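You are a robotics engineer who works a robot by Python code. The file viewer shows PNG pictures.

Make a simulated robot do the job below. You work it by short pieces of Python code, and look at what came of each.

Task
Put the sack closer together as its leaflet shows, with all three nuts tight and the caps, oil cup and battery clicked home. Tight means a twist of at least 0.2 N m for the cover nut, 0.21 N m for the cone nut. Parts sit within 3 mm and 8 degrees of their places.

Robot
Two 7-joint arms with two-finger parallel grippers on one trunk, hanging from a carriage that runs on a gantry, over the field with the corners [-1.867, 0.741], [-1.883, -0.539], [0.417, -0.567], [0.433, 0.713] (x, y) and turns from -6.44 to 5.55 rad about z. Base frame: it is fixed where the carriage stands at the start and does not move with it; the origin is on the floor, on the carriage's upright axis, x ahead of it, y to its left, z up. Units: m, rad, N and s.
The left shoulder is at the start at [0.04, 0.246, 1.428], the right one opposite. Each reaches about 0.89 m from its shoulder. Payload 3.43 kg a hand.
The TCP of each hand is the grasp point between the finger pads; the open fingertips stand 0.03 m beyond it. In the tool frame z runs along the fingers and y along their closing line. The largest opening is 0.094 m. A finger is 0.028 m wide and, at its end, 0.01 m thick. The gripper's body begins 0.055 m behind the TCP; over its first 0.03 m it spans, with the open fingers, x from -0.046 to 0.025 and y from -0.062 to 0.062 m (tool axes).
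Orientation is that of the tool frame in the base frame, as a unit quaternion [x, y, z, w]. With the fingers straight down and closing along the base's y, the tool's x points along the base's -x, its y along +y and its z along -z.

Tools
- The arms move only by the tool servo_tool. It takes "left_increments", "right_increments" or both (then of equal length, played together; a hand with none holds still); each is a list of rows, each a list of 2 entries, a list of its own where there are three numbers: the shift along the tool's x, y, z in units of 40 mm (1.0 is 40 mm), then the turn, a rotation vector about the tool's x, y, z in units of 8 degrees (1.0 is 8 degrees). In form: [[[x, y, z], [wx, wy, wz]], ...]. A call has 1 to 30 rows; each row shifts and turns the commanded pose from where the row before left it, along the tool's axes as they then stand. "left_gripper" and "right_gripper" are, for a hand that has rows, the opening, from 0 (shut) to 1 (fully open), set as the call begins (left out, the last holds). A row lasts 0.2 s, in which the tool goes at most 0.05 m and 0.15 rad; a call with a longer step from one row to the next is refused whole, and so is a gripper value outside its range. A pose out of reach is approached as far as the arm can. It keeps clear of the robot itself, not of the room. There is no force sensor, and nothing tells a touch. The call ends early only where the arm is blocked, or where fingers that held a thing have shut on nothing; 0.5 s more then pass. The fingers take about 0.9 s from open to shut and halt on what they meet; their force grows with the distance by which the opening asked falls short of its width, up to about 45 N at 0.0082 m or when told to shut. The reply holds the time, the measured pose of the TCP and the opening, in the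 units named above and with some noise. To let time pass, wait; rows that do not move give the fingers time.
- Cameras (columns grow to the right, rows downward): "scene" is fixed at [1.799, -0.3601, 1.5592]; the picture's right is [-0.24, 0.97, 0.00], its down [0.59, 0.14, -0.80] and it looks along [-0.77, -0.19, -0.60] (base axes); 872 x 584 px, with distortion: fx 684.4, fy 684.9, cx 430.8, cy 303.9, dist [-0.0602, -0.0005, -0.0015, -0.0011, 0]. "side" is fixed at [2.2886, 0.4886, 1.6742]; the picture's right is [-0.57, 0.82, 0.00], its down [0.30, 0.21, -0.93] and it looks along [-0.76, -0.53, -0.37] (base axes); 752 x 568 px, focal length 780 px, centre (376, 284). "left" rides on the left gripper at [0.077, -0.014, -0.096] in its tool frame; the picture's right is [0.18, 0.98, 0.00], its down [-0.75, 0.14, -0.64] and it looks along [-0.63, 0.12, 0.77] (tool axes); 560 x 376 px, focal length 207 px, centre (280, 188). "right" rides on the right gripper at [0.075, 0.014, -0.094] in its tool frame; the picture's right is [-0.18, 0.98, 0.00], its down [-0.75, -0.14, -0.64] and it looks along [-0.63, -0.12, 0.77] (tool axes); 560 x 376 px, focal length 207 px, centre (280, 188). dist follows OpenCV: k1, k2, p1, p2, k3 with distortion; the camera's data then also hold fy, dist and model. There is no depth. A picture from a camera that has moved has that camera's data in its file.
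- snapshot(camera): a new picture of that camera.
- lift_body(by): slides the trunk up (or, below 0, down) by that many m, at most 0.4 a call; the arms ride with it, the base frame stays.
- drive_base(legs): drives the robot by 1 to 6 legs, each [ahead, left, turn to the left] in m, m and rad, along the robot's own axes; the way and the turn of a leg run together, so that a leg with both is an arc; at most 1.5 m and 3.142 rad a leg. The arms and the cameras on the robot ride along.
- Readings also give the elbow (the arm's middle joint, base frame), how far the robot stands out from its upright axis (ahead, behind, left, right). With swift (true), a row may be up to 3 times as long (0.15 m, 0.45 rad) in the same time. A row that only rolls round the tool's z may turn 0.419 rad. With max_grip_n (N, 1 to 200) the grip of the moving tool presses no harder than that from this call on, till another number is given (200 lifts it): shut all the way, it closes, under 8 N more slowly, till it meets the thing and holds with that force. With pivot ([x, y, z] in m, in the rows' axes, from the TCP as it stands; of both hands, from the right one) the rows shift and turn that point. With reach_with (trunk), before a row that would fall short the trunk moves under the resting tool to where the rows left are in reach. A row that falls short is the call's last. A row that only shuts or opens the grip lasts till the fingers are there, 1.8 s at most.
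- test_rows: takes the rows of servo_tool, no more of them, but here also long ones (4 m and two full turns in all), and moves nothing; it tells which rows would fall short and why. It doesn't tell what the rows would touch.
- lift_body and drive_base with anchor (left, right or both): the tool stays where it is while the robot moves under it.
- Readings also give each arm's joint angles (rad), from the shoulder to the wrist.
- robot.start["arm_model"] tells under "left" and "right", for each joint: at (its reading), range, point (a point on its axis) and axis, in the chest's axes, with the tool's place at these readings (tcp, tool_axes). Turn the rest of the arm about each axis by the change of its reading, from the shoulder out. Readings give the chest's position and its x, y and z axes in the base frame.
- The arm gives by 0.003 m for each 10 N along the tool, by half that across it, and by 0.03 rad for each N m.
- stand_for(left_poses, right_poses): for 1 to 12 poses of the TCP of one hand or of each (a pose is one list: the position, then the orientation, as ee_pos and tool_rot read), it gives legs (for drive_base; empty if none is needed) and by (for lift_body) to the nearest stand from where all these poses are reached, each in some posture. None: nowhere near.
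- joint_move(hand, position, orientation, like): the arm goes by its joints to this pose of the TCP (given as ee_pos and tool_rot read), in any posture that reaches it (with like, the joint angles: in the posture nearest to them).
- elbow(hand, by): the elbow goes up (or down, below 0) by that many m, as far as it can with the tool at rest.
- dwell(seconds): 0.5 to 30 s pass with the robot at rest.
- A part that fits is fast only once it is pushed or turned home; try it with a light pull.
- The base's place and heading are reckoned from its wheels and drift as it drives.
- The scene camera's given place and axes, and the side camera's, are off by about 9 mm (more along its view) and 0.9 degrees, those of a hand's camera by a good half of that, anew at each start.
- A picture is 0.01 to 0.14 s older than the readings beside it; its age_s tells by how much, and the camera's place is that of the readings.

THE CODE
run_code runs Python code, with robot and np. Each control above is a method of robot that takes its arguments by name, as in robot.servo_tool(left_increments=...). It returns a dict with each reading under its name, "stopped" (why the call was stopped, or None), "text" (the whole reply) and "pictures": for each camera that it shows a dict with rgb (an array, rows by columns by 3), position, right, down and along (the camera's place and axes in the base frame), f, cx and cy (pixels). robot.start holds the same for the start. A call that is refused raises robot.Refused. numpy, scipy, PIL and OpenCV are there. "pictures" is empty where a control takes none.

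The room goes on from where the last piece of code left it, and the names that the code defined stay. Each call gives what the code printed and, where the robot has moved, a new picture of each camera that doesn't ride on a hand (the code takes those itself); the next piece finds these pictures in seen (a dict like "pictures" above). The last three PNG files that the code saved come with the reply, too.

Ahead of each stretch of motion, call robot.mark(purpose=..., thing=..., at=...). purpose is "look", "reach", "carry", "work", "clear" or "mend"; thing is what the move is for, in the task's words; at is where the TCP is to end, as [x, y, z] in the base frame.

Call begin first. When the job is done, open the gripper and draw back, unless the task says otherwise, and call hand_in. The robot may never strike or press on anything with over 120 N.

Request:
begin()

```text
The code runs in /workdir/runs/start0.
clock: 0.0
left_ee_pos: [0.3923, -0.0305, 1.0414]
left_tool_rot: [0.0, 1.0, 0.0, -0.001]
left_grip_width: 0.0938
left_joint angles: [0.183, -0.133, -0.663, 1.785, 0.024, -2.011, 0.653]
left_elbow: [0.1227, 0.1814, 1.1046]
right_ee_pos: [0.3391, -0.4122, 1.0532]
right_tool_rot: [0.0, 1.0, 0.0, 0.0]
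right_grip_width: 0.0939
right_joint angles: [0.538, 1.351, -0.773, 2.056, -1.459, -0.271, 2.176]
right_elbow: [0.1067, -0.5715, 1.3603]
trunk travel left (down, up): [-0.581, 0.2]
robot x, y, heading: [0.002, -0.0002, -0.003]
stands out: [0.445, 0.094, 0.311, 0.649]
chest position: [-0.0003, -0.0, 1.4275]
chest axes: [[1.0, 0.0, 0.0], [0.0, 1.0, 0.0], [0.0, 0.0, 1.0]]
at 0 s; pictures: scene, side
```

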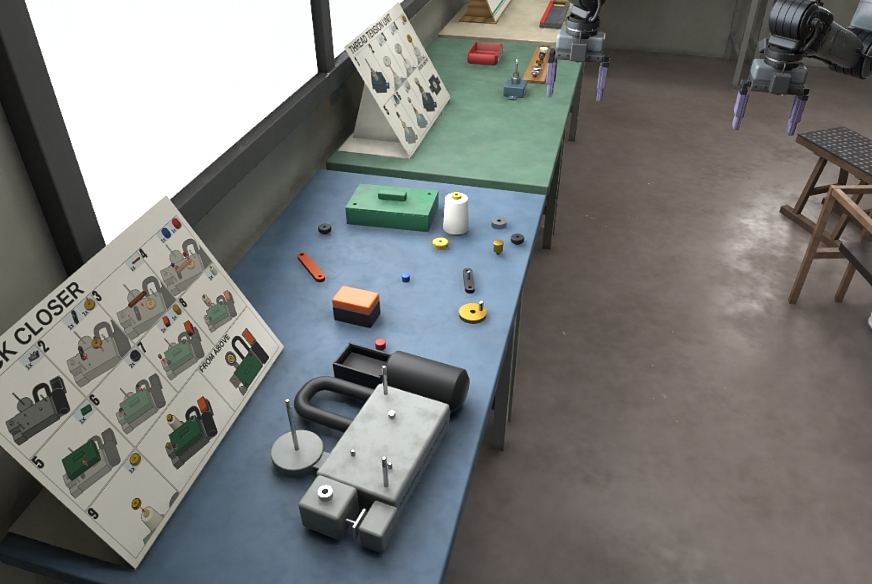

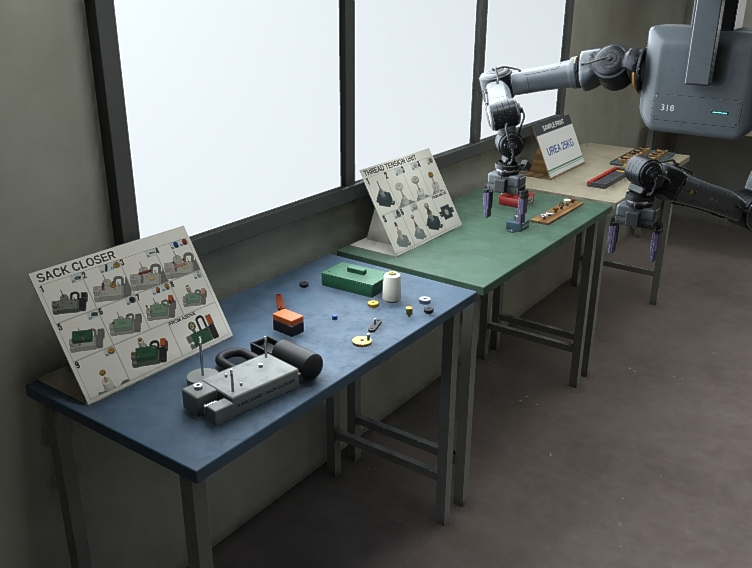

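```python
from PIL import Image
import cv2, os
print(robot.start.keys())
print(robot.start['text'])
print(robot.start['arm_model'])
for k,v in robot.start['pictures'].items():
    print(k,{a:(b if a!='rgb' else b.shape) for a,b in v.items()})
def crop(p,box,s,name):
    rgb = p['rgb'] if isinstance(p,dict) else p
    im=Image.fromarray(rgb).crop(box)
    im=im.resize((int(im.width*s),int(im.height*s)),Image.LANCZOS); im.save(name)
P=robot.start['pictures']
crop(P['scene'],(0,185,300,584),3.5,'a.png')
crop(P['side'],(20,215,250,415),5,'b.png')
crop(P['scene'],(260,160,560,570),3,'c.png')
```

```text
dict_keys(['stopped', 'text', 'clock', 'left_ee_pos', 'left_tool_rot', 'left_grip_width', 'left_joint angles', 'left_elbow', 'right_ee_pos', 'right_tool_rot', 'right_grip_width', 'right_joint angles', 'right_elbow', 'trunk travel left (down, up)', 'robot x, y, heading', 'stands out', 'chest position', 'chest axes', 'pictures', 'arm_model'])
clock: 0.0
left_ee_pos: [0.3923, -0.0305, 1.0414]
left_tool_rot: [0.0, 1.0, 0.0, -0.001]
left_grip_width: 0.0938
left_joint angles: [0.183, -0.133, -0.663, 1.785, 0.024, -2.011, 0.653]
left_elbow: [0.1227, 0.1814, 1.1046]
right_ee_pos: [0.3391, -0.4122, 1.0532]
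right_tool_rot: [0.0, 1.0, 0.0, 0.0]
right_grip_width: 0.0939
right_joint angles: [0.538, 1.351, -0.773, 2.056, -1.459, -0.271, 2.176]
right_elbow: [0.1067, -0.5715, 1.3603]
trunk travel left (down, up): [-0.581, 0.2]
robot x, y, heading: [0.002, -0.0002, -0.003]
stands out: [0.445, 0.094, 0.311, 0.649]
chest position: [-0.0003, -0.0, 1.4275]
chest axes: [[1.0, 0.0, 0.0], [0.0, 1.0, 0.0], [0.0, 0.0, 1.0]]
{'left': {'at': [0.18326, -0.1323, -0.66392, 1.78512, 0.02409, -2.0101, 0.65328], 'range': [[-1.15192, 2.96706], [-0.40143, 2.56563], [-2.56563, 2.56563], [0.03491, 2.51327], [-1.46608, 1.46608], [-2.00713, 2.00713], [-3.00197, 3.00197]], 'point': [[0.04, 0.1732, 0.0], [0.04, 0.2462, 0.0], [0.0584, 0.2328, -0.099], [0.1249, 0.1824, -0.3232], [0.3347, 0.0133, -0.2311], [0.3909, -0.0297, -0.1978], [0.3909, -0.0297, -0.2528]], 'axis': [[0.0, -1.0, 0.0], [0.9833, 0.0, 0.1822], [-0.1806, 0.1318, 0.9747], [-0.6249, -0.7807, -0.0102], [-0.338, 0.2588, 0.9049], [-0.6077, -0.7941, 0.0001], [-0.0003, 0.0003, 1.0]], 'slides': [False, False, False, False, False, False, False], 'tcp': [0.3909, -0.0297, -0.3878], 'tool_axes': [[-1.0, 0.0, -0.0003], [0.0, 1.0, -0.0003], [0.0003, -0.0003, -1.0]]}, 'right': {'at': [0.53721, 1.35123, -0.77301, 2.05582, -1.45997, -0.27105, 2.1759], 'range': [[-1.15192, 2.96706], [-0.40143, 2.56563], [-2.56563, 2.56563], [0.03491, 2.51327], [-1.46608, 1.46608], [-2.00713, 2.00713], [-3.00197, 3.00197]], 'point': [[0.04, -0.1732, 0.0], [0.04, -0.2462, 0.0], [0.0513, -0.3454, -0.019], [0.1079, -0.5721, -0.0702], [0.3516, -0.43, -0.1088], [0.3397, -0.4128, -0.1841], [0.3397, -0.4128, -0.2391]], 'axis': [[0.0, -1.0, 0.0], [-0.8591, 0.0, -0.5118], [0.1115, -0.976, -0.1872], [0.2424, -0.1559, 0.9576], [0.548, -0.7924, -0.2678], [0.8225, 0.5688, 0.0], [0.0, -0.0001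, -1.0]], 'slides': [False, False, False, False, False, False, False], 'tcp': [0.3397, -0.4128, -0.3741], 'tool_axes': [[-1.0, 0.0, 0.0], [0.0, 1.0, -0.0001], [0.0, -0.0001, -1.0]]}}
scene {'position': array([ 1.799 , -0.3601,  1.5592]), 'right': array([-0.2382,  0.9712,  0.    ]), 'down': array([ 0.5865,  0.1438, -0.7971]), 'along': array([-0.7741, -0.1898, -0.6039]), 'f': 684.4, 'cx': 430.8, 'cy': 303.9, 'fy': 684.9, 'dist': array([-0.0602, -0.0005, -0.0015, -0.0011,  0.    ]), 'model': 'radial', 'age_s': 0.1, 'rgb': (584, 872, 3)}
right {'position': array([ 0.2646, -0.3972,  1.1484]), 'right': array([0.1843, 0.9829, 0.001 ]), 'down': array([ 0.7528, -0.1418,  0.6428]), 'along': array([ 0.6319, -0.1177, -0.766 ]), 'f': 207.2, 'cx': 280.0, 'cy': 188.0, 'age_s': 0.1, 'rgb': (376, 560, 3)}
left {'position': array([ 0.3145, -0.0432,  1.136 ]), 'right': array([-1.848e-01,  9.828e-01,  5.000e-04]), 'down': array([0.7535, 0.1414, 0.642 ]), 'along': array([ 0.6309,  0.1191, -0.7666]), 'f': 207.2, 'cx': 280.0, 'cy': 188.0, 'age_s': 0.082, 'rgb': (376, 560, 3)}
side {'position': array([2.2886, 0.4886, 1.6742]), 'right': array([-0.5749,  0.8182,  0.    ]), 'down': array([ 0.3023,  0.2124, -0.9293]), 'along': array([-0.7603, -0.5342, -0.3695]), 'f': 780.3, 'cx': 376.0, 'cy': 284.0, 'age_s': 0.085, 'rgb': (568, 752, 3)}
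at 0 s; pictures: a.png, b.png, c.png
```

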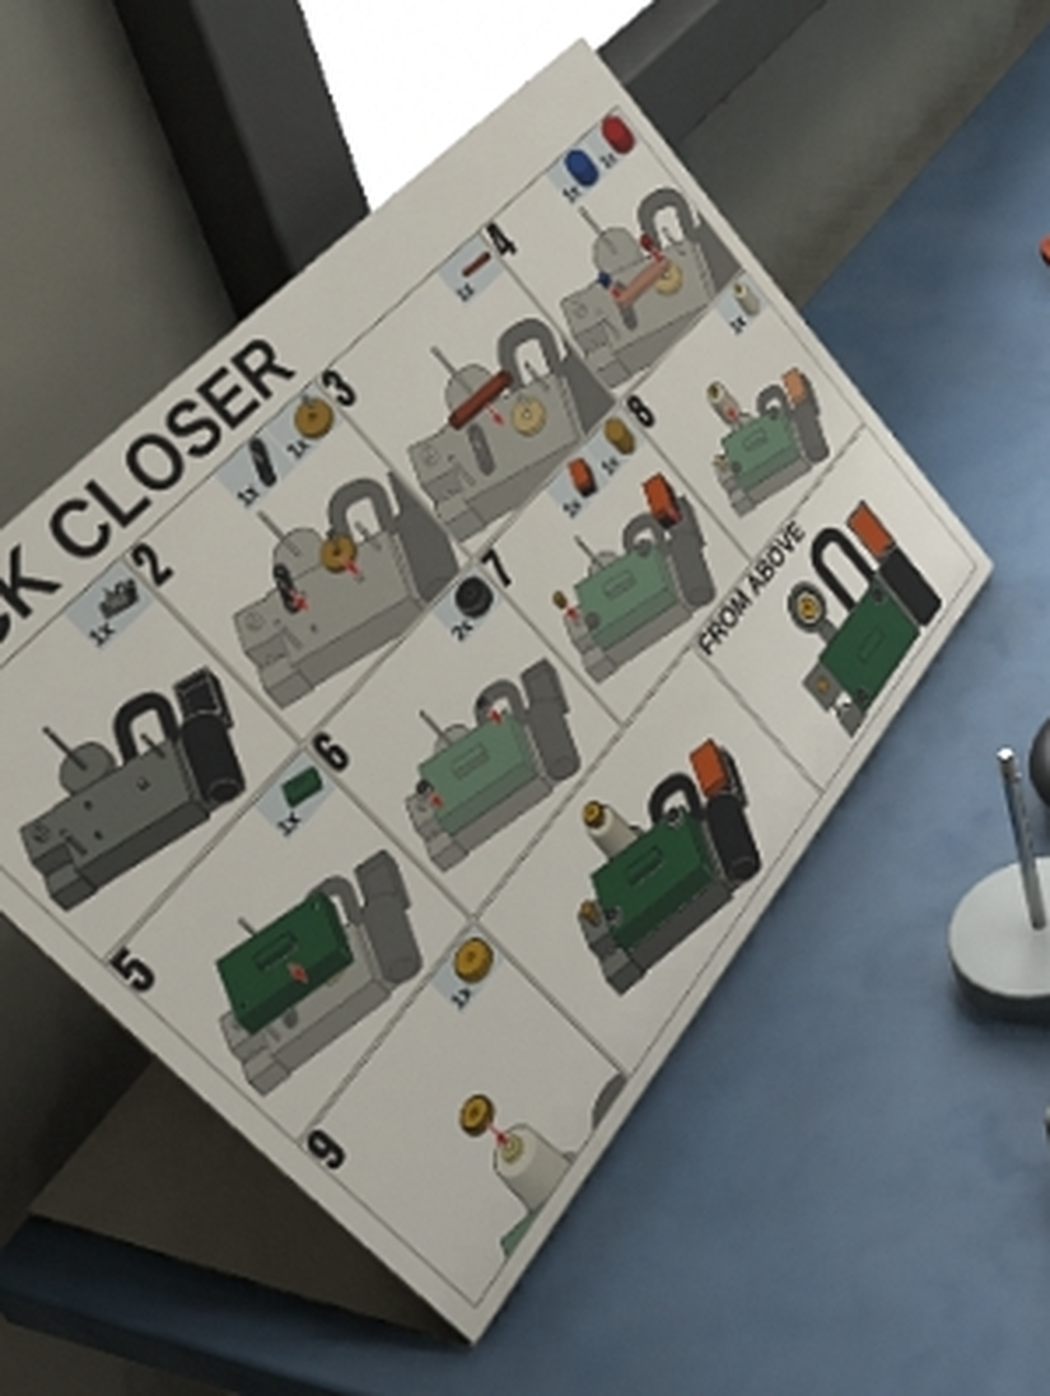

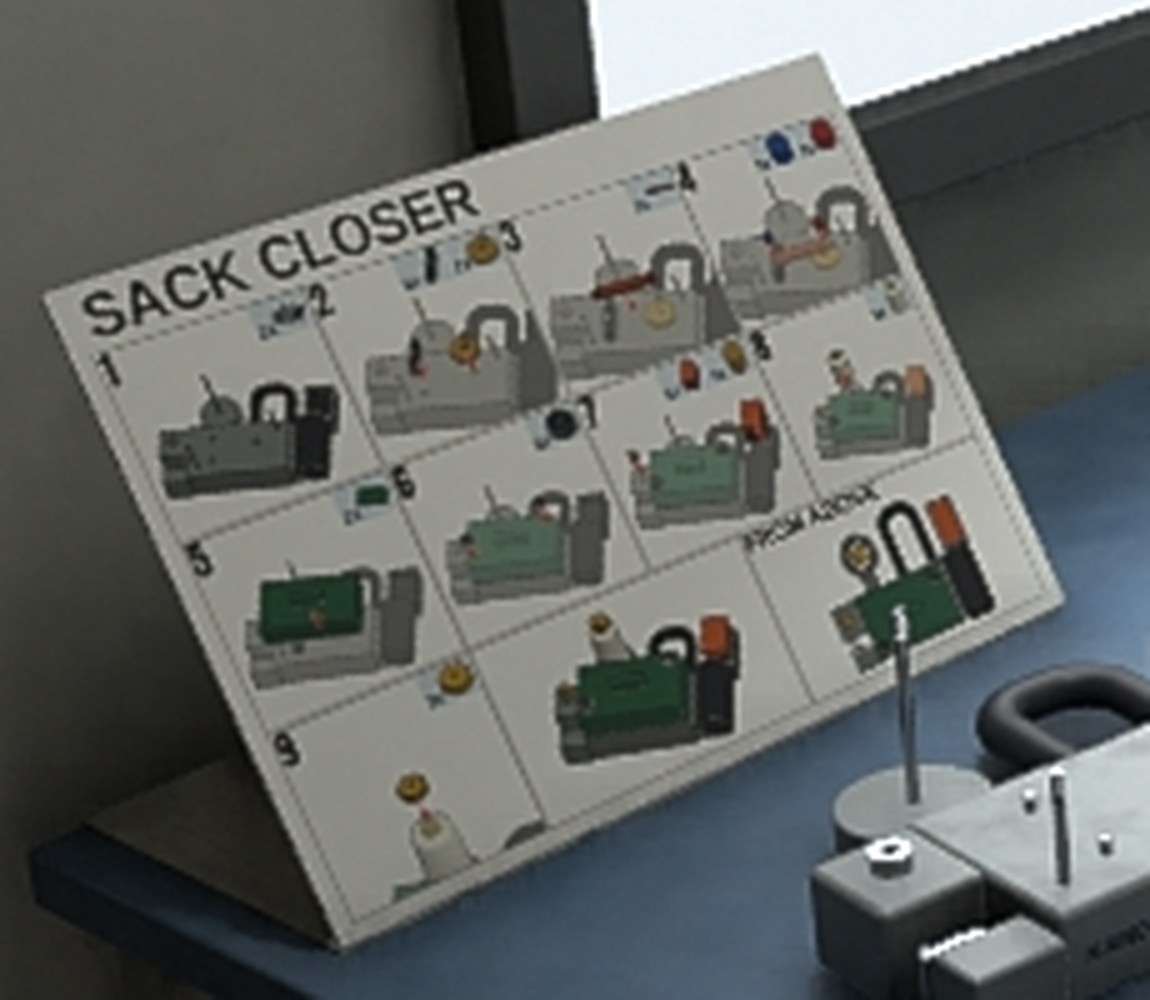

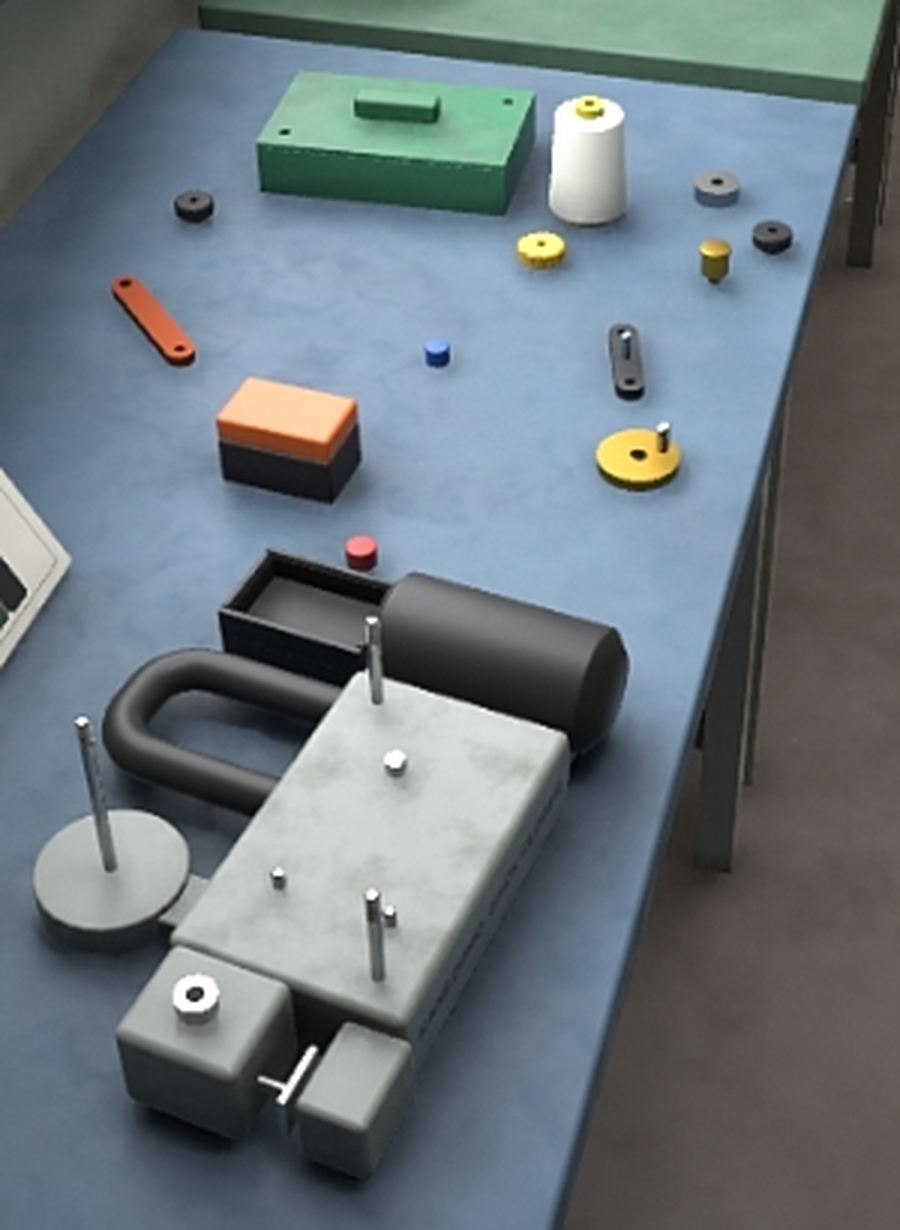

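```python
def avg(cam,n=8):
    ps=[robot.snapshot(camera=cam)['pictures'][cam] for _ in range(n)]
    p=dict(ps[-1]); p['rgb']=np.clip(np.mean([q['rgb'].astype(float) for q in ps],0)+.5,0,255).astype(np.uint8)
    for k in ['position','right','down','along']:
        p[k]=np.mean([q[k] for q in ps],0)
    return p
import time
t=time.time()
S0=avg('scene',10); D0=avg('side',10)
print(time.time()-t)
r=robot.snapshot(camera='scene'); print(r['text'])
def K(p): return np.array([[p['f'],0,p['cx']],[0,p.get('fy',p['f']),p['cy']],[0,0,1.]])
def Rc(p):
    M=np.array([p['right'],p['down'],p['along']]).T
    u,s,vt=np.linalg.svd(M); return u@vt
def ray(p,uv):
    d=np.array(p.get('dist',np.zeros(5)),float)
    x=cv2.undistortPoints(np.array([[uv]],float),K(p),d)[0,0]
    v=Rc(p)@np.array([x[0],x[1],1]); return v/np.linalg.norm(v)
def proj(p,X):
    X=np.atleast_2d(np.array(X,float)); Y=(X-p['position'])@Rc(p)
    uv,_=cv2.projectPoints(Y,np.zeros(3),np.zeros(3),K(p),np.array(p.get('dist',np.zeros(5)),float))
    return uv[:,0] if len(X)>1 else uv[0,0]
def onz(p,uv,z):
    v=ray(p,uv); return p['position']+v*(z-p['position'][2])/v[2]
def tri(obs):
    A=np.zeros((3,3));b=np.zeros(3)
    for p,uv in obs:
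        v=ray(p,uv);M=np.eye(3)-np.outer(v,v);A+=M;b+=M@p['position']
    X=np.linalg.solve(A,b)
    return X,[np.round(proj(p,X)-uv,1) for p,uv in obs]
np.set_printoptions(precision=4,suppress=True,linewidth=160)
crop(S0,(265,335,485,565),5,'a.png')
crop(D0,(170,325,340,435),7,'b.png')
crop(D0,(260,250,480,360),6,'c.png')
```

```text
10.695879697799683
taken
at 0 s; pictures: a.png, b.png, c.png
```

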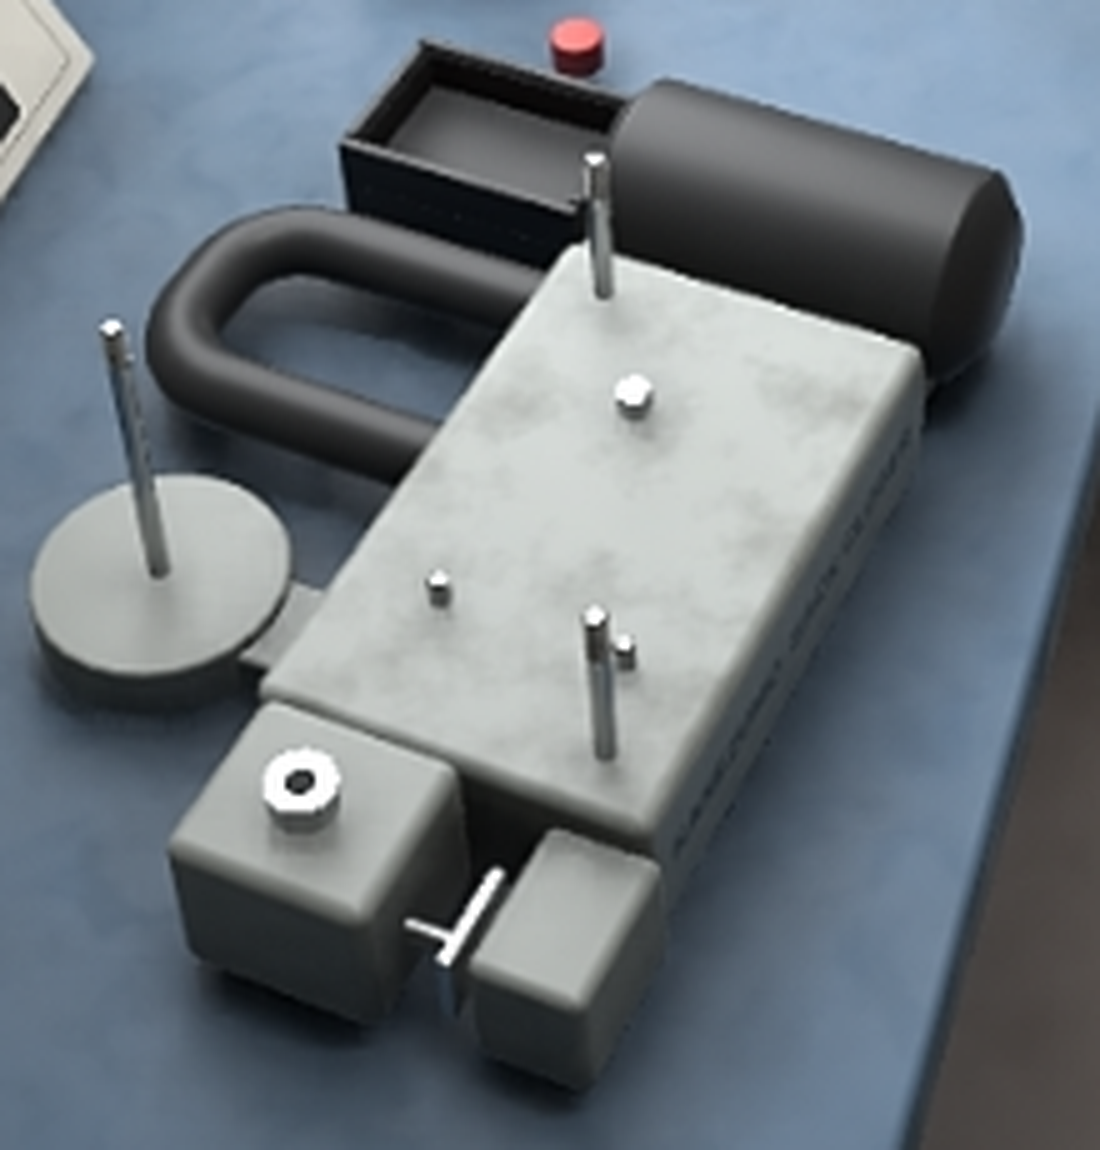

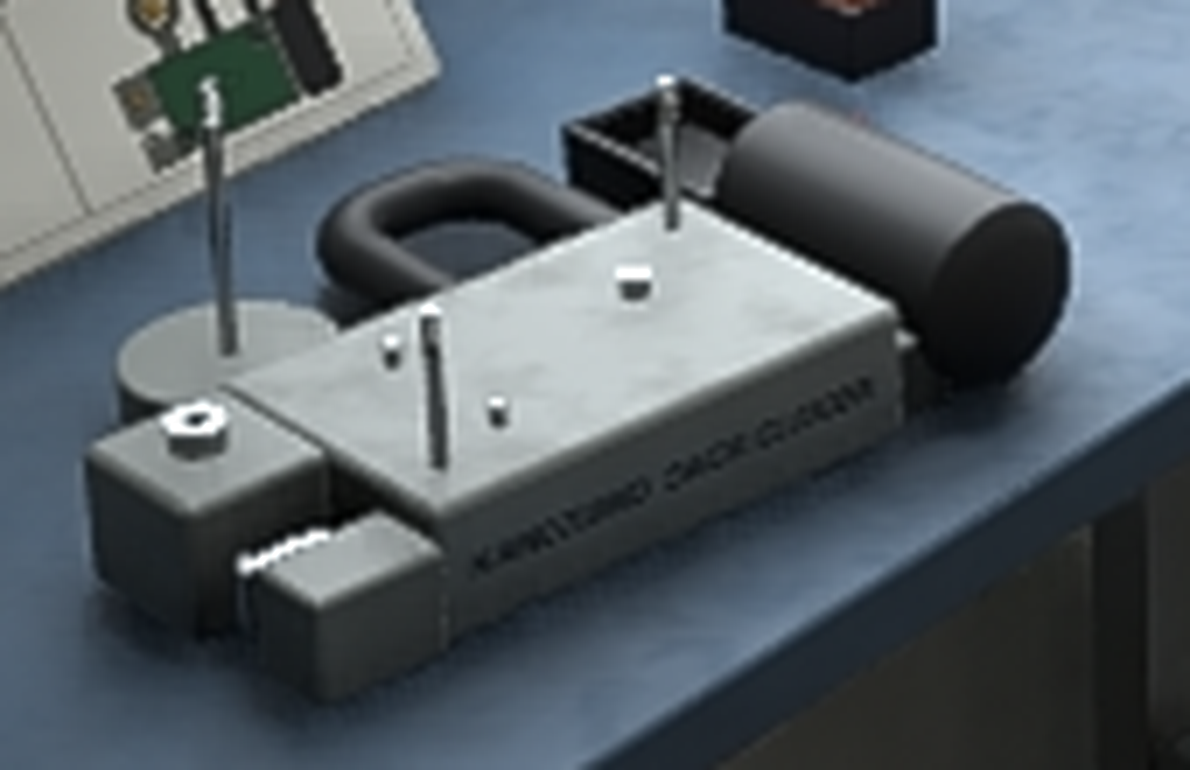

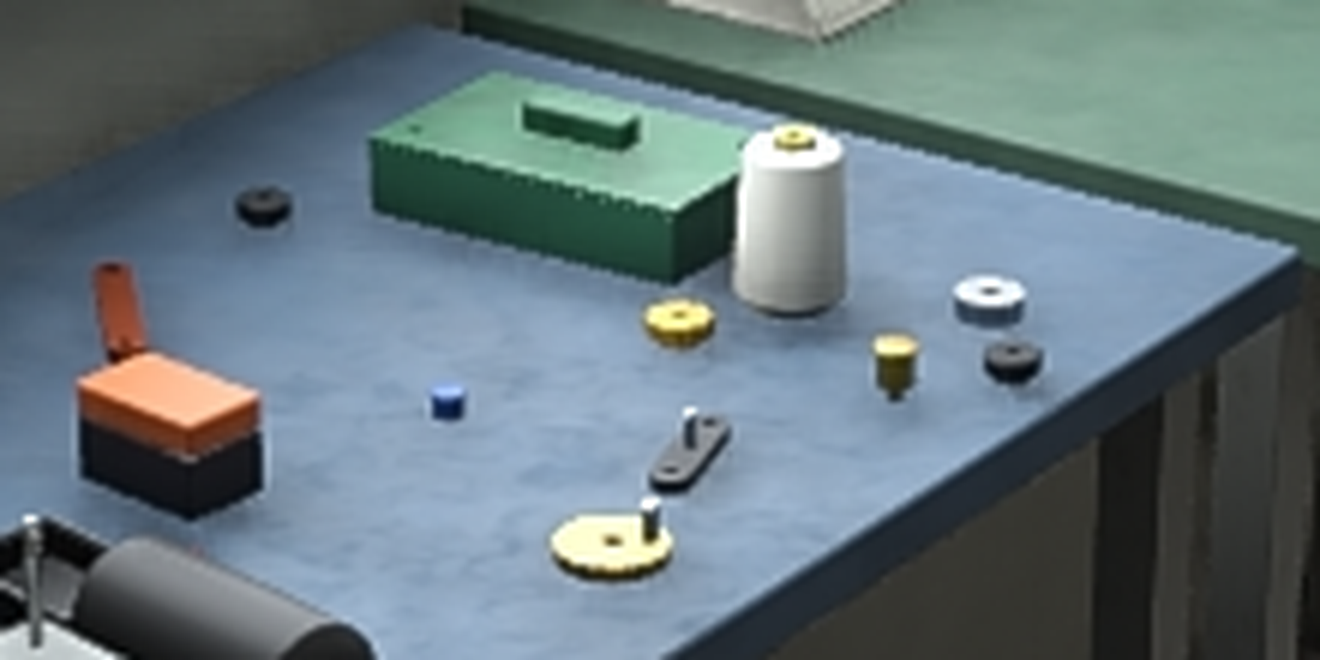

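```python
a=lambda x,y:np.array([265+x/5,335+y/5]); b=lambda x,y:np.array([170+x/7,325+y/7]); c=lambda x,y:np.array([260+x/6,250+y/6]); d=lambda x,y:np.array([260+x/3,160+y/3])
pairs={'spindle_top':(a(111,328),b(209,86)),'spindle_bot':(a(160,573),b(230,353)),
'studA_top':(a(595,160),b(666,82)),'studA_bot':(a(604,294),b(672,228)),
'studB_top':(a(595,613),b(429,312)),'studB_bot':(a(606,754),b(440,466)),
'crankpin':(a(633,390),b(633,273)),'p1':(a(438,580),b(390,342)),'p2':(a(624,643),b(497,404)),
'oilsock':(a(300,781),b(195,418)),'tray1':(a(340,144),b(560,126)),'tray2':(a(423,40),b(680,78)),
'cone_top':(d(589,103),c(795,134)),'conenut':(d(541,244),c(680,315)),'grey':(d(717,181),c(990,291)),'nutR':(d(772,231),c(1013,352)),
'nutL':(d(194,201),c(263,198)),'oil':(d(715,247),c(896,344)),'blue':(d(437,347),c(448,391)),'leverpin':(d(627,337),c(690,412)),
'crank':(d(638,454),c(612,540)),'crankp':(d(663,429),c(651,502)),'link1':(d(126,283),c(110,268)),'batt':(d(332,501),c(190,519)),
'coverh1':(d(285,131),c(413,129)),'covercorner':(d(503,213),c(674,283)),'covercorner2':(d(262,190),c(373,209))}
for k,(u,v) in pairs.items():
    print(k,*tri([(S0,u),(D0,v)]))
lf={'TR':((167,197),(184,226)),'BR':((284,347),(233,335)),'BL':((135,569),(88,405))}
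L={k:tri([(S0,np.array(u,float)),(D0,np.array(v,float))])[0] for k,(u,v) in lf.items()}
print(L)
def rect(p,O,U,V,W,H):
    xs,ys=np.meshgrid((np.arange(W)+.5)/W,(np.arange(H)+.5)/H)
    X=O+xs[...,None]*U+ys[...,None]*V
    Y=(X.reshape(-1,3)-p['position'])@Rc(p)
    x=Y[:,0]/Y[:,2];y=Y[:,1]/Y[:,2]
    k1,k2,p1,p2,k3=p.get('dist',np.zeros(5)); r2=x*x+y*y; g=1+k1*r2+k2*r2*r2
    xd=x*g+2*p1*x*y+p2*(r2+2*x*x); yd=y*g+p1*(r2+2*y*y)+2*p2*x*y
    u=(p['f']*xd+p['cx']-.5).reshape(H,W).astype(np.float32); v=(p.get('fy',p['f'])*yd+p['cy']-.5).reshape(H,W).astype(np.float32)
    u[Y[:,2].reshape(H,W)<=0]=-100
    return cv2.remap(p['rgb'],u,v,cv2.INTER_LANCZOS4)
O=L['TR']+L['BL']-L['BR']
Image.fromarray(rect(S0,O,L['BR']-L['BL'],L['BR']-L['TR'],1600,1130)).save('a.png')
crop(S0,(285,175,545,355),5,'b.png')
```

```text
spindle_top [ 1.2757 -0.6717  0.9633] [array([-3.6,  5.3]), array([ 2.8, -2.3])]
spindle_bot [ 1.2753 -0.6719  0.8723] [array([-4.1,  5.6]), array([ 3.3, -2.5])]
studA_top [ 1.1774 -0.5786  0.9519] [array([-2.5,  4.6]), array([ 2.2, -2.3])]
studA_bot [ 1.177  -0.5789  0.9019] [array([-2.8,  4.9]), array([ 2.5, -2.5])]
studB_top [ 1.3195 -0.5369  0.9468] [array([-3.8,  6. ]), array([ 3.1, -2.6])]
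studB_bot [ 1.3203 -0.5362  0.8973] [array([-3.8,  5.7]), array([ 3.1, -2.5])]
crankpin [ 1.2147 -0.5596  0.908 ] [array([-3. ,  5.1]), array([ 2.6, -2.5])]
p1 [ 1.287  -0.5888  0.9069] [array([-3.7,  5.6]), array([ 3.1, -2.5])]
p2 [ 1.2931 -0.5395  0.9045] [array([-3.7,  5.8]), array([ 3.1, -2.6])]
oilsock [ 1.3523 -0.6008  0.9068] [array([-4.5,  6. ]), array([ 3.5, -2.4])]
tray1 [ 1.1274 -0.674   0.8912] [array([-2.9,  5. ]), array([ 2.6, -2.6])]
tray2 [ 1.0798 -0.6648  0.8929] [array([-2.6,  4.9]), array([ 2.4, -2.7])]
cone_top [ 0.6764 -0.5876  0.9429] [array([-0.9,  3.1]), array([ 0.9, -2. ])]
conenut [ 0.7407 -0.6036  0.8749] [array([-1.2,  3.5]), array([ 1.3, -2.3])]
grey [ 0.6348 -0.5096  0.873 ] [array([-1. ,  3.4]), array([ 1.1, -2.4])]
nutR [ 0.6863 -0.4661  0.8723] [array([-1.1,  3.4]), array([ 1.1, -2.3])]
nutL [ 0.7591 -0.8254  0.8854] [array([-1.2,  3.3]), array([ 1.3, -2.1])]
oil [ 0.7344 -0.4955  0.8855] [array([-1.1,  3.4]), array([ 1.2, -2.2])]
blue [ 0.8621 -0.6375  0.8736] [array([-1.4,  3.6]), array([ 1.5, -2.2])]
leverpin [ 0.8377 -0.53    0.8824] [array([-1.3,  3.4]), array([ 1.3, -2.2])]
crank [ 0.9232 -0.5068  0.8646] [array([-1.7,  4.1]), array([ 1.7, -2.5])]
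crankp [ 0.9155 -0.4943  0.8803] [array([-1.3,  3.2]), array([ 1.3, -2. ])]
link1 [ 0.8534 -0.8342  0.8809] [array([-1.7,  3.9]), array([ 1.7, -2.3])]
batt [ 1.0027 -0.6581  0.8639] [array([-2.3,  4.7]), array([ 2.2, -2.7])]
coverh1 [ 0.7035 -0.7813  0.9117] [array([-1. ,  3.2]), array([ 1.1, -2.1])]
covercorner [ 0.6954 -0.6391  0.866 ] [array([-1.1,  3.2]), array([ 1.2, -2.1])]
covercorner2 [ 0.7158 -0.796   0.8727] [array([-1.2,  3.3]), array([ 1.2, -2.1])]
{'TR': array([ 1.1053, -0.8928,  1.1248]), 'BR': array([ 1.0862, -0.7712,  0.8687]), 'BL': array([ 1.473 , -0.7972,  0.8503])}
at 0 s; pictures: a.png, b.png
```

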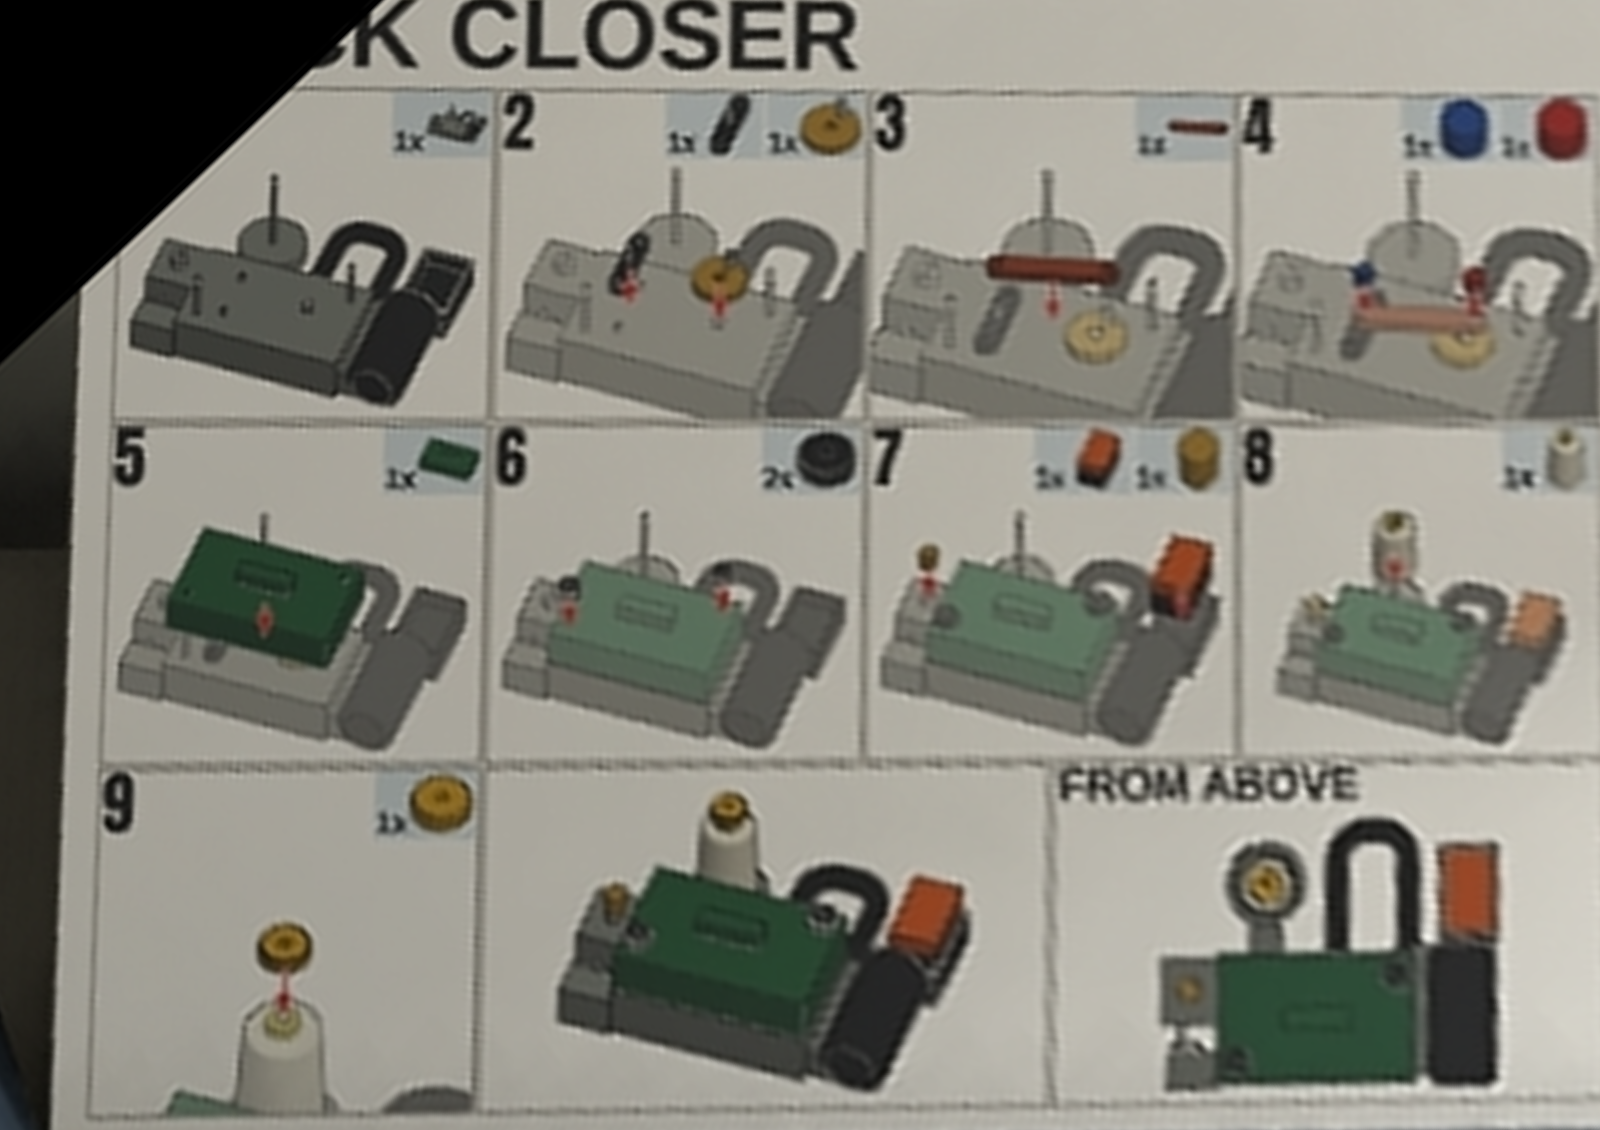

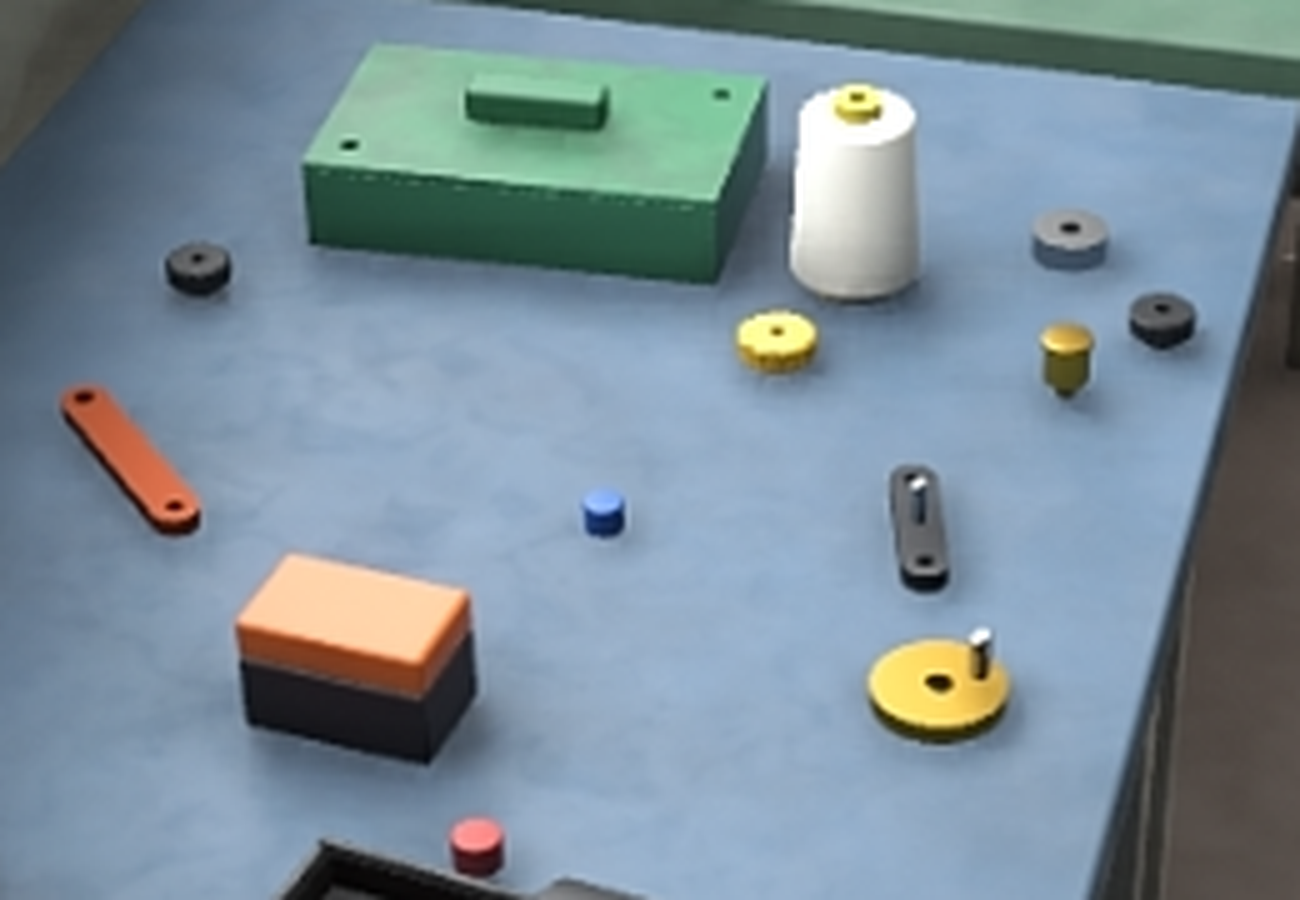

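```python
from scipy.spatial.transform import Rotation as Rot
from scipy.optimize import least_squares
AM=robot.start['arm_model']
def fk(side,q,allp=False):
    m=AM[side]; R=np.eye(3); t=np.zeros(3); pts=[]
    for i in range(7):
        ax=np.array(m['axis'][i]);ax/=np.linalg.norm(ax); p=np.array(m['point'][i])
        pts.append(R@p+t)
        Ri=Rot.from_rotvec(ax*(q[i]-m['at'][i])).as_matrix(); ti=p-Ri@p
        t=R@ti+t; R=R@Ri
    P=R@np.array(m['tcp'])+t; M=R@np.array(m['tool_axes']).T
    return (P,M,np.array(pts)) if allp else (P,M)
for s in ['left','right']:
    print(s,*fk(s,np.zeros(7),True),sep='\n')
def Rdown(yaw,tilt=0.):
    # yaw 0: camera side (tool +x) toward base -x ; tilt>0: fingers lean away from the camera side
    return Rot.from_euler('z',yaw).as_matrix()@Rot.from_euler('y',-tilt).as_matrix()@np.diag([-1,1,-1.])
def quat(R): return list(map(float,Rot.from_matrix(R).as_quat()))
def pose(p,R): return list(map(float,p))+quat(R)
for nm,p in [('oil',[1.352,-0.60,0.94]),('studB',[1.32,-0.537,0.97]),('spindle',[1.275,-0.672,1.0]),('crank',[1.215,-0.56,0.93])]:
    for side in ['left','right']:
        try:
            r=robot.stand_for(**{side+'_poses':[pose(p,Rdown(0))]}); print(nm,side,r['text'])
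        except Exception as e: print(nm,side,e)
for cam in ['left','right']:
    p=robot.snapshot(camera=cam)['pictures'][cam]; crop(p,(0,0,560,376),2,cam+'.png')
crop(D0,(440,0,752,280),4,'a.png')
```

```text
left
[ 0.0399  0.2463 -0.89  ]
[[-1.      0.0001 -0.    ]
 [ 0.0001  1.      0.0002]
 [ 0.      0.0002 -1.    ]]
[[ 0.04    0.1732  0.    ]
 [ 0.04    0.2462  0.    ]
 [ 0.0401  0.2462 -0.1016]
 [ 0.0713  0.2461 -0.3388]
 [ 0.0399  0.2462 -0.6218]
 [ 0.0399  0.2462 -0.7   ]
 [ 0.0399  0.2462 -0.755 ]]
right
[ 0.04   -0.2462 -0.8899]
[[-1. -0. -0.]
 [-0.  1. -0.]
 [ 0. -0. -1.]]
[[ 0.04   -0.1732  0.    ]
 [ 0.04   -0.2462  0.    ]
 [ 0.04   -0.2462 -0.1016]
 [ 0.0713 -0.2463 -0.3388]
 [ 0.04   -0.2462 -0.6218]
 [ 0.04   -0.2462 -0.6999]
 [ 0.04   -0.2462 -0.7549]]
oil left legs: None
by: None
oil right legs: None
by: None
studB left legs: [[0.4186, -0.446, 0.0], [0.0, 0.0, -1.571]]
by: -0.2
studB right legs: [[0.4177, -0.521, 0.0], [0.0, 0.0, 1.571]]
by: -0.2
spindle left legs: [[0.4171, -0.5641, 0.0], [0.0, 0.0, -1.571]]
by: -0.2
spindle right legs: [[0.4177, -0.521, 0.0], [0.0, 0.0, 1.047]]
by: -0.2
crank left legs: [[0.4171, -0.5641, 0.0], [0.0, 0.0, -1.047]]
by: -0.3
crank right legs: [[0.4186, -0.446, 0.0], [0.0, 0.0, 1.047]]
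by: -0.3
at 0 s; pictures: scene, side, left.png, right.png, a.png
```

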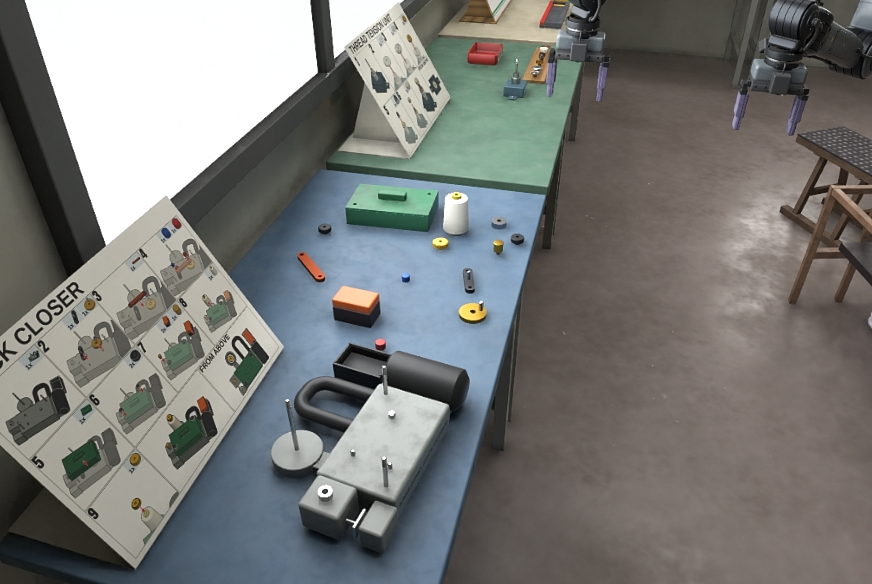

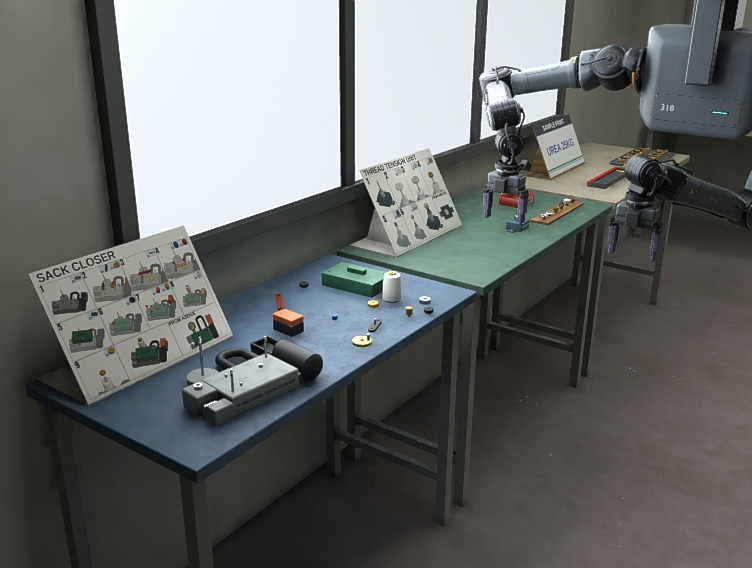

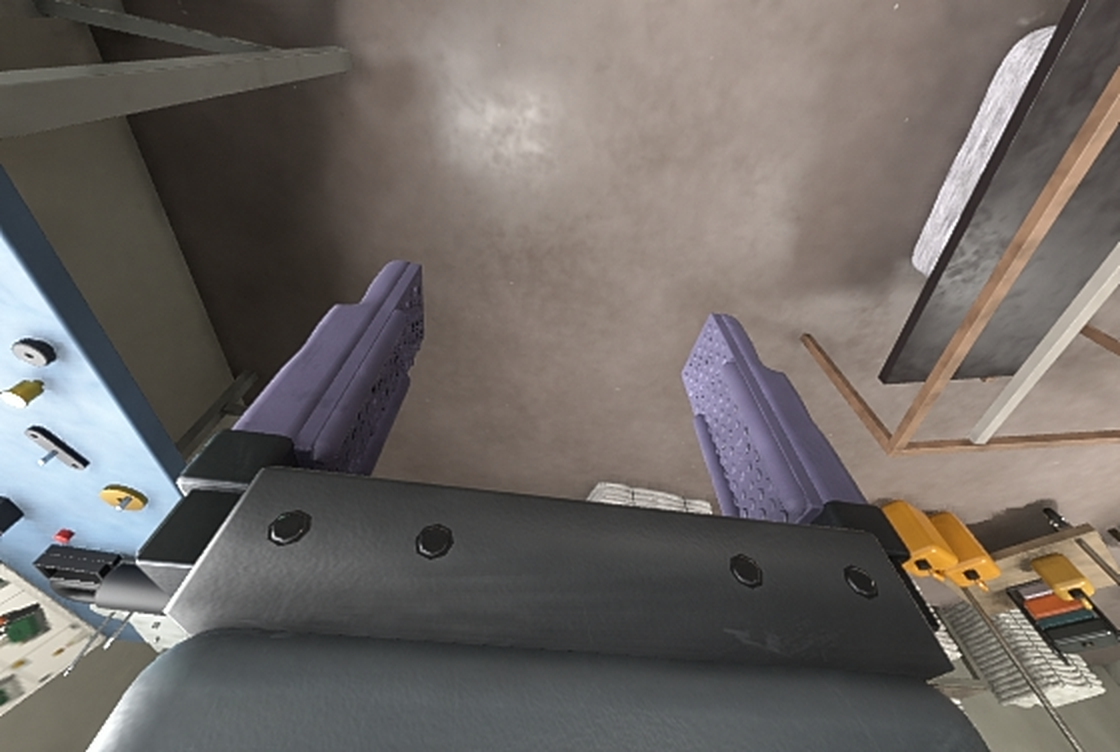

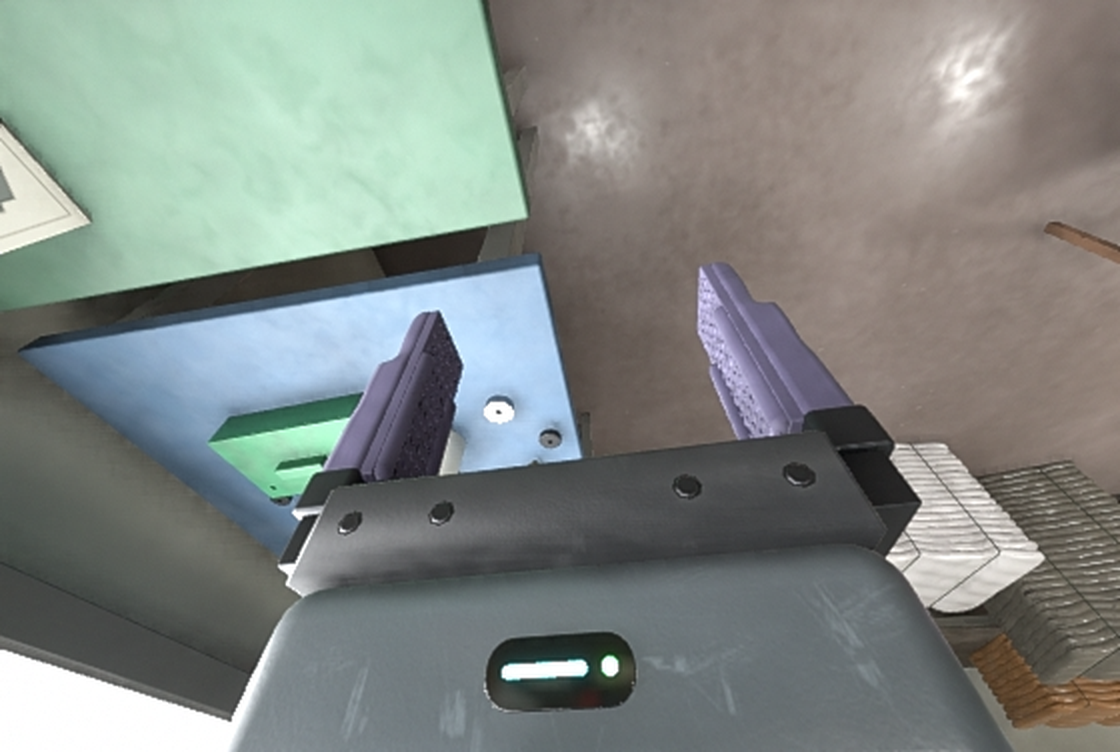

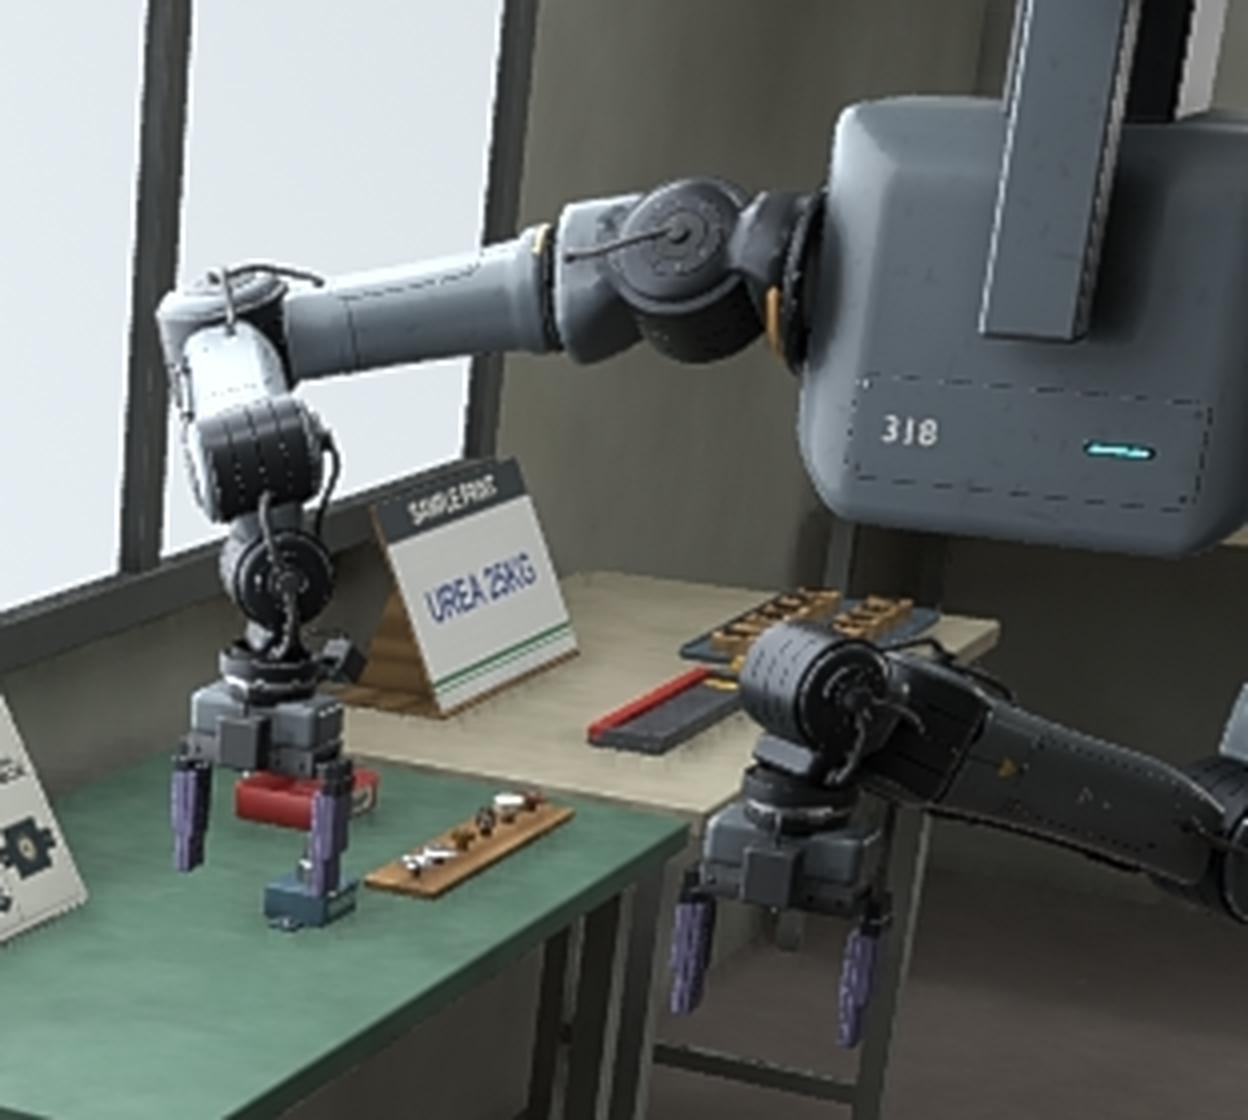

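```python
L0=avg('left',4);R0=avg('right',4)
def sheet(items,name,cols=2):
    ims=[]
    for p,box,s in items:
        im=Image.fromarray(p['rgb'] if isinstance(p,dict) else p).crop(box); ims.append(im.resize((int(im.width*s),int(im.height*s)),Image.BICUBIC))
    w=max(i.width for i in ims);h=max(i.height for i in ims)
    o=Image.new('RGB',(w*cols,h*((len(ims)+cols-1)//cols)))
    for k,i in enumerate(ims): o.paste(i,(k%cols*w,k//cols*h))
    o.save(name)
sheet([(S0,(535,60,615,110),8),(S0,(725,95,805,145),8),(D0,(470,185,550,235),8),(D0,(595,220,675,270),8)],'a.png')
sheet([(L0,(0,160,100,350),6),(R0,(200,100,300,290),6)],'b.png')
for s in ['right','left']:
    t=np.array(robot.start[s+'_ee_pos'])
    for y in [-.052,.052]:
        X=t+[0,y,-.03]; print(s,y,proj(S0,X),proj(D0,X))
```

```text
right -0.052 [544.4822  98.7862] [495.2856 218.687 ]
right 0.052 [592.9618 103.3224] [528.8423 224.9403]
left -0.052 [728.4833 131.8245] [620.0293 253.1762]
left 0.052 [781.5844 137.5156] [661.325  261.1944]
at 0 s; pictures: a.png, b.png
```

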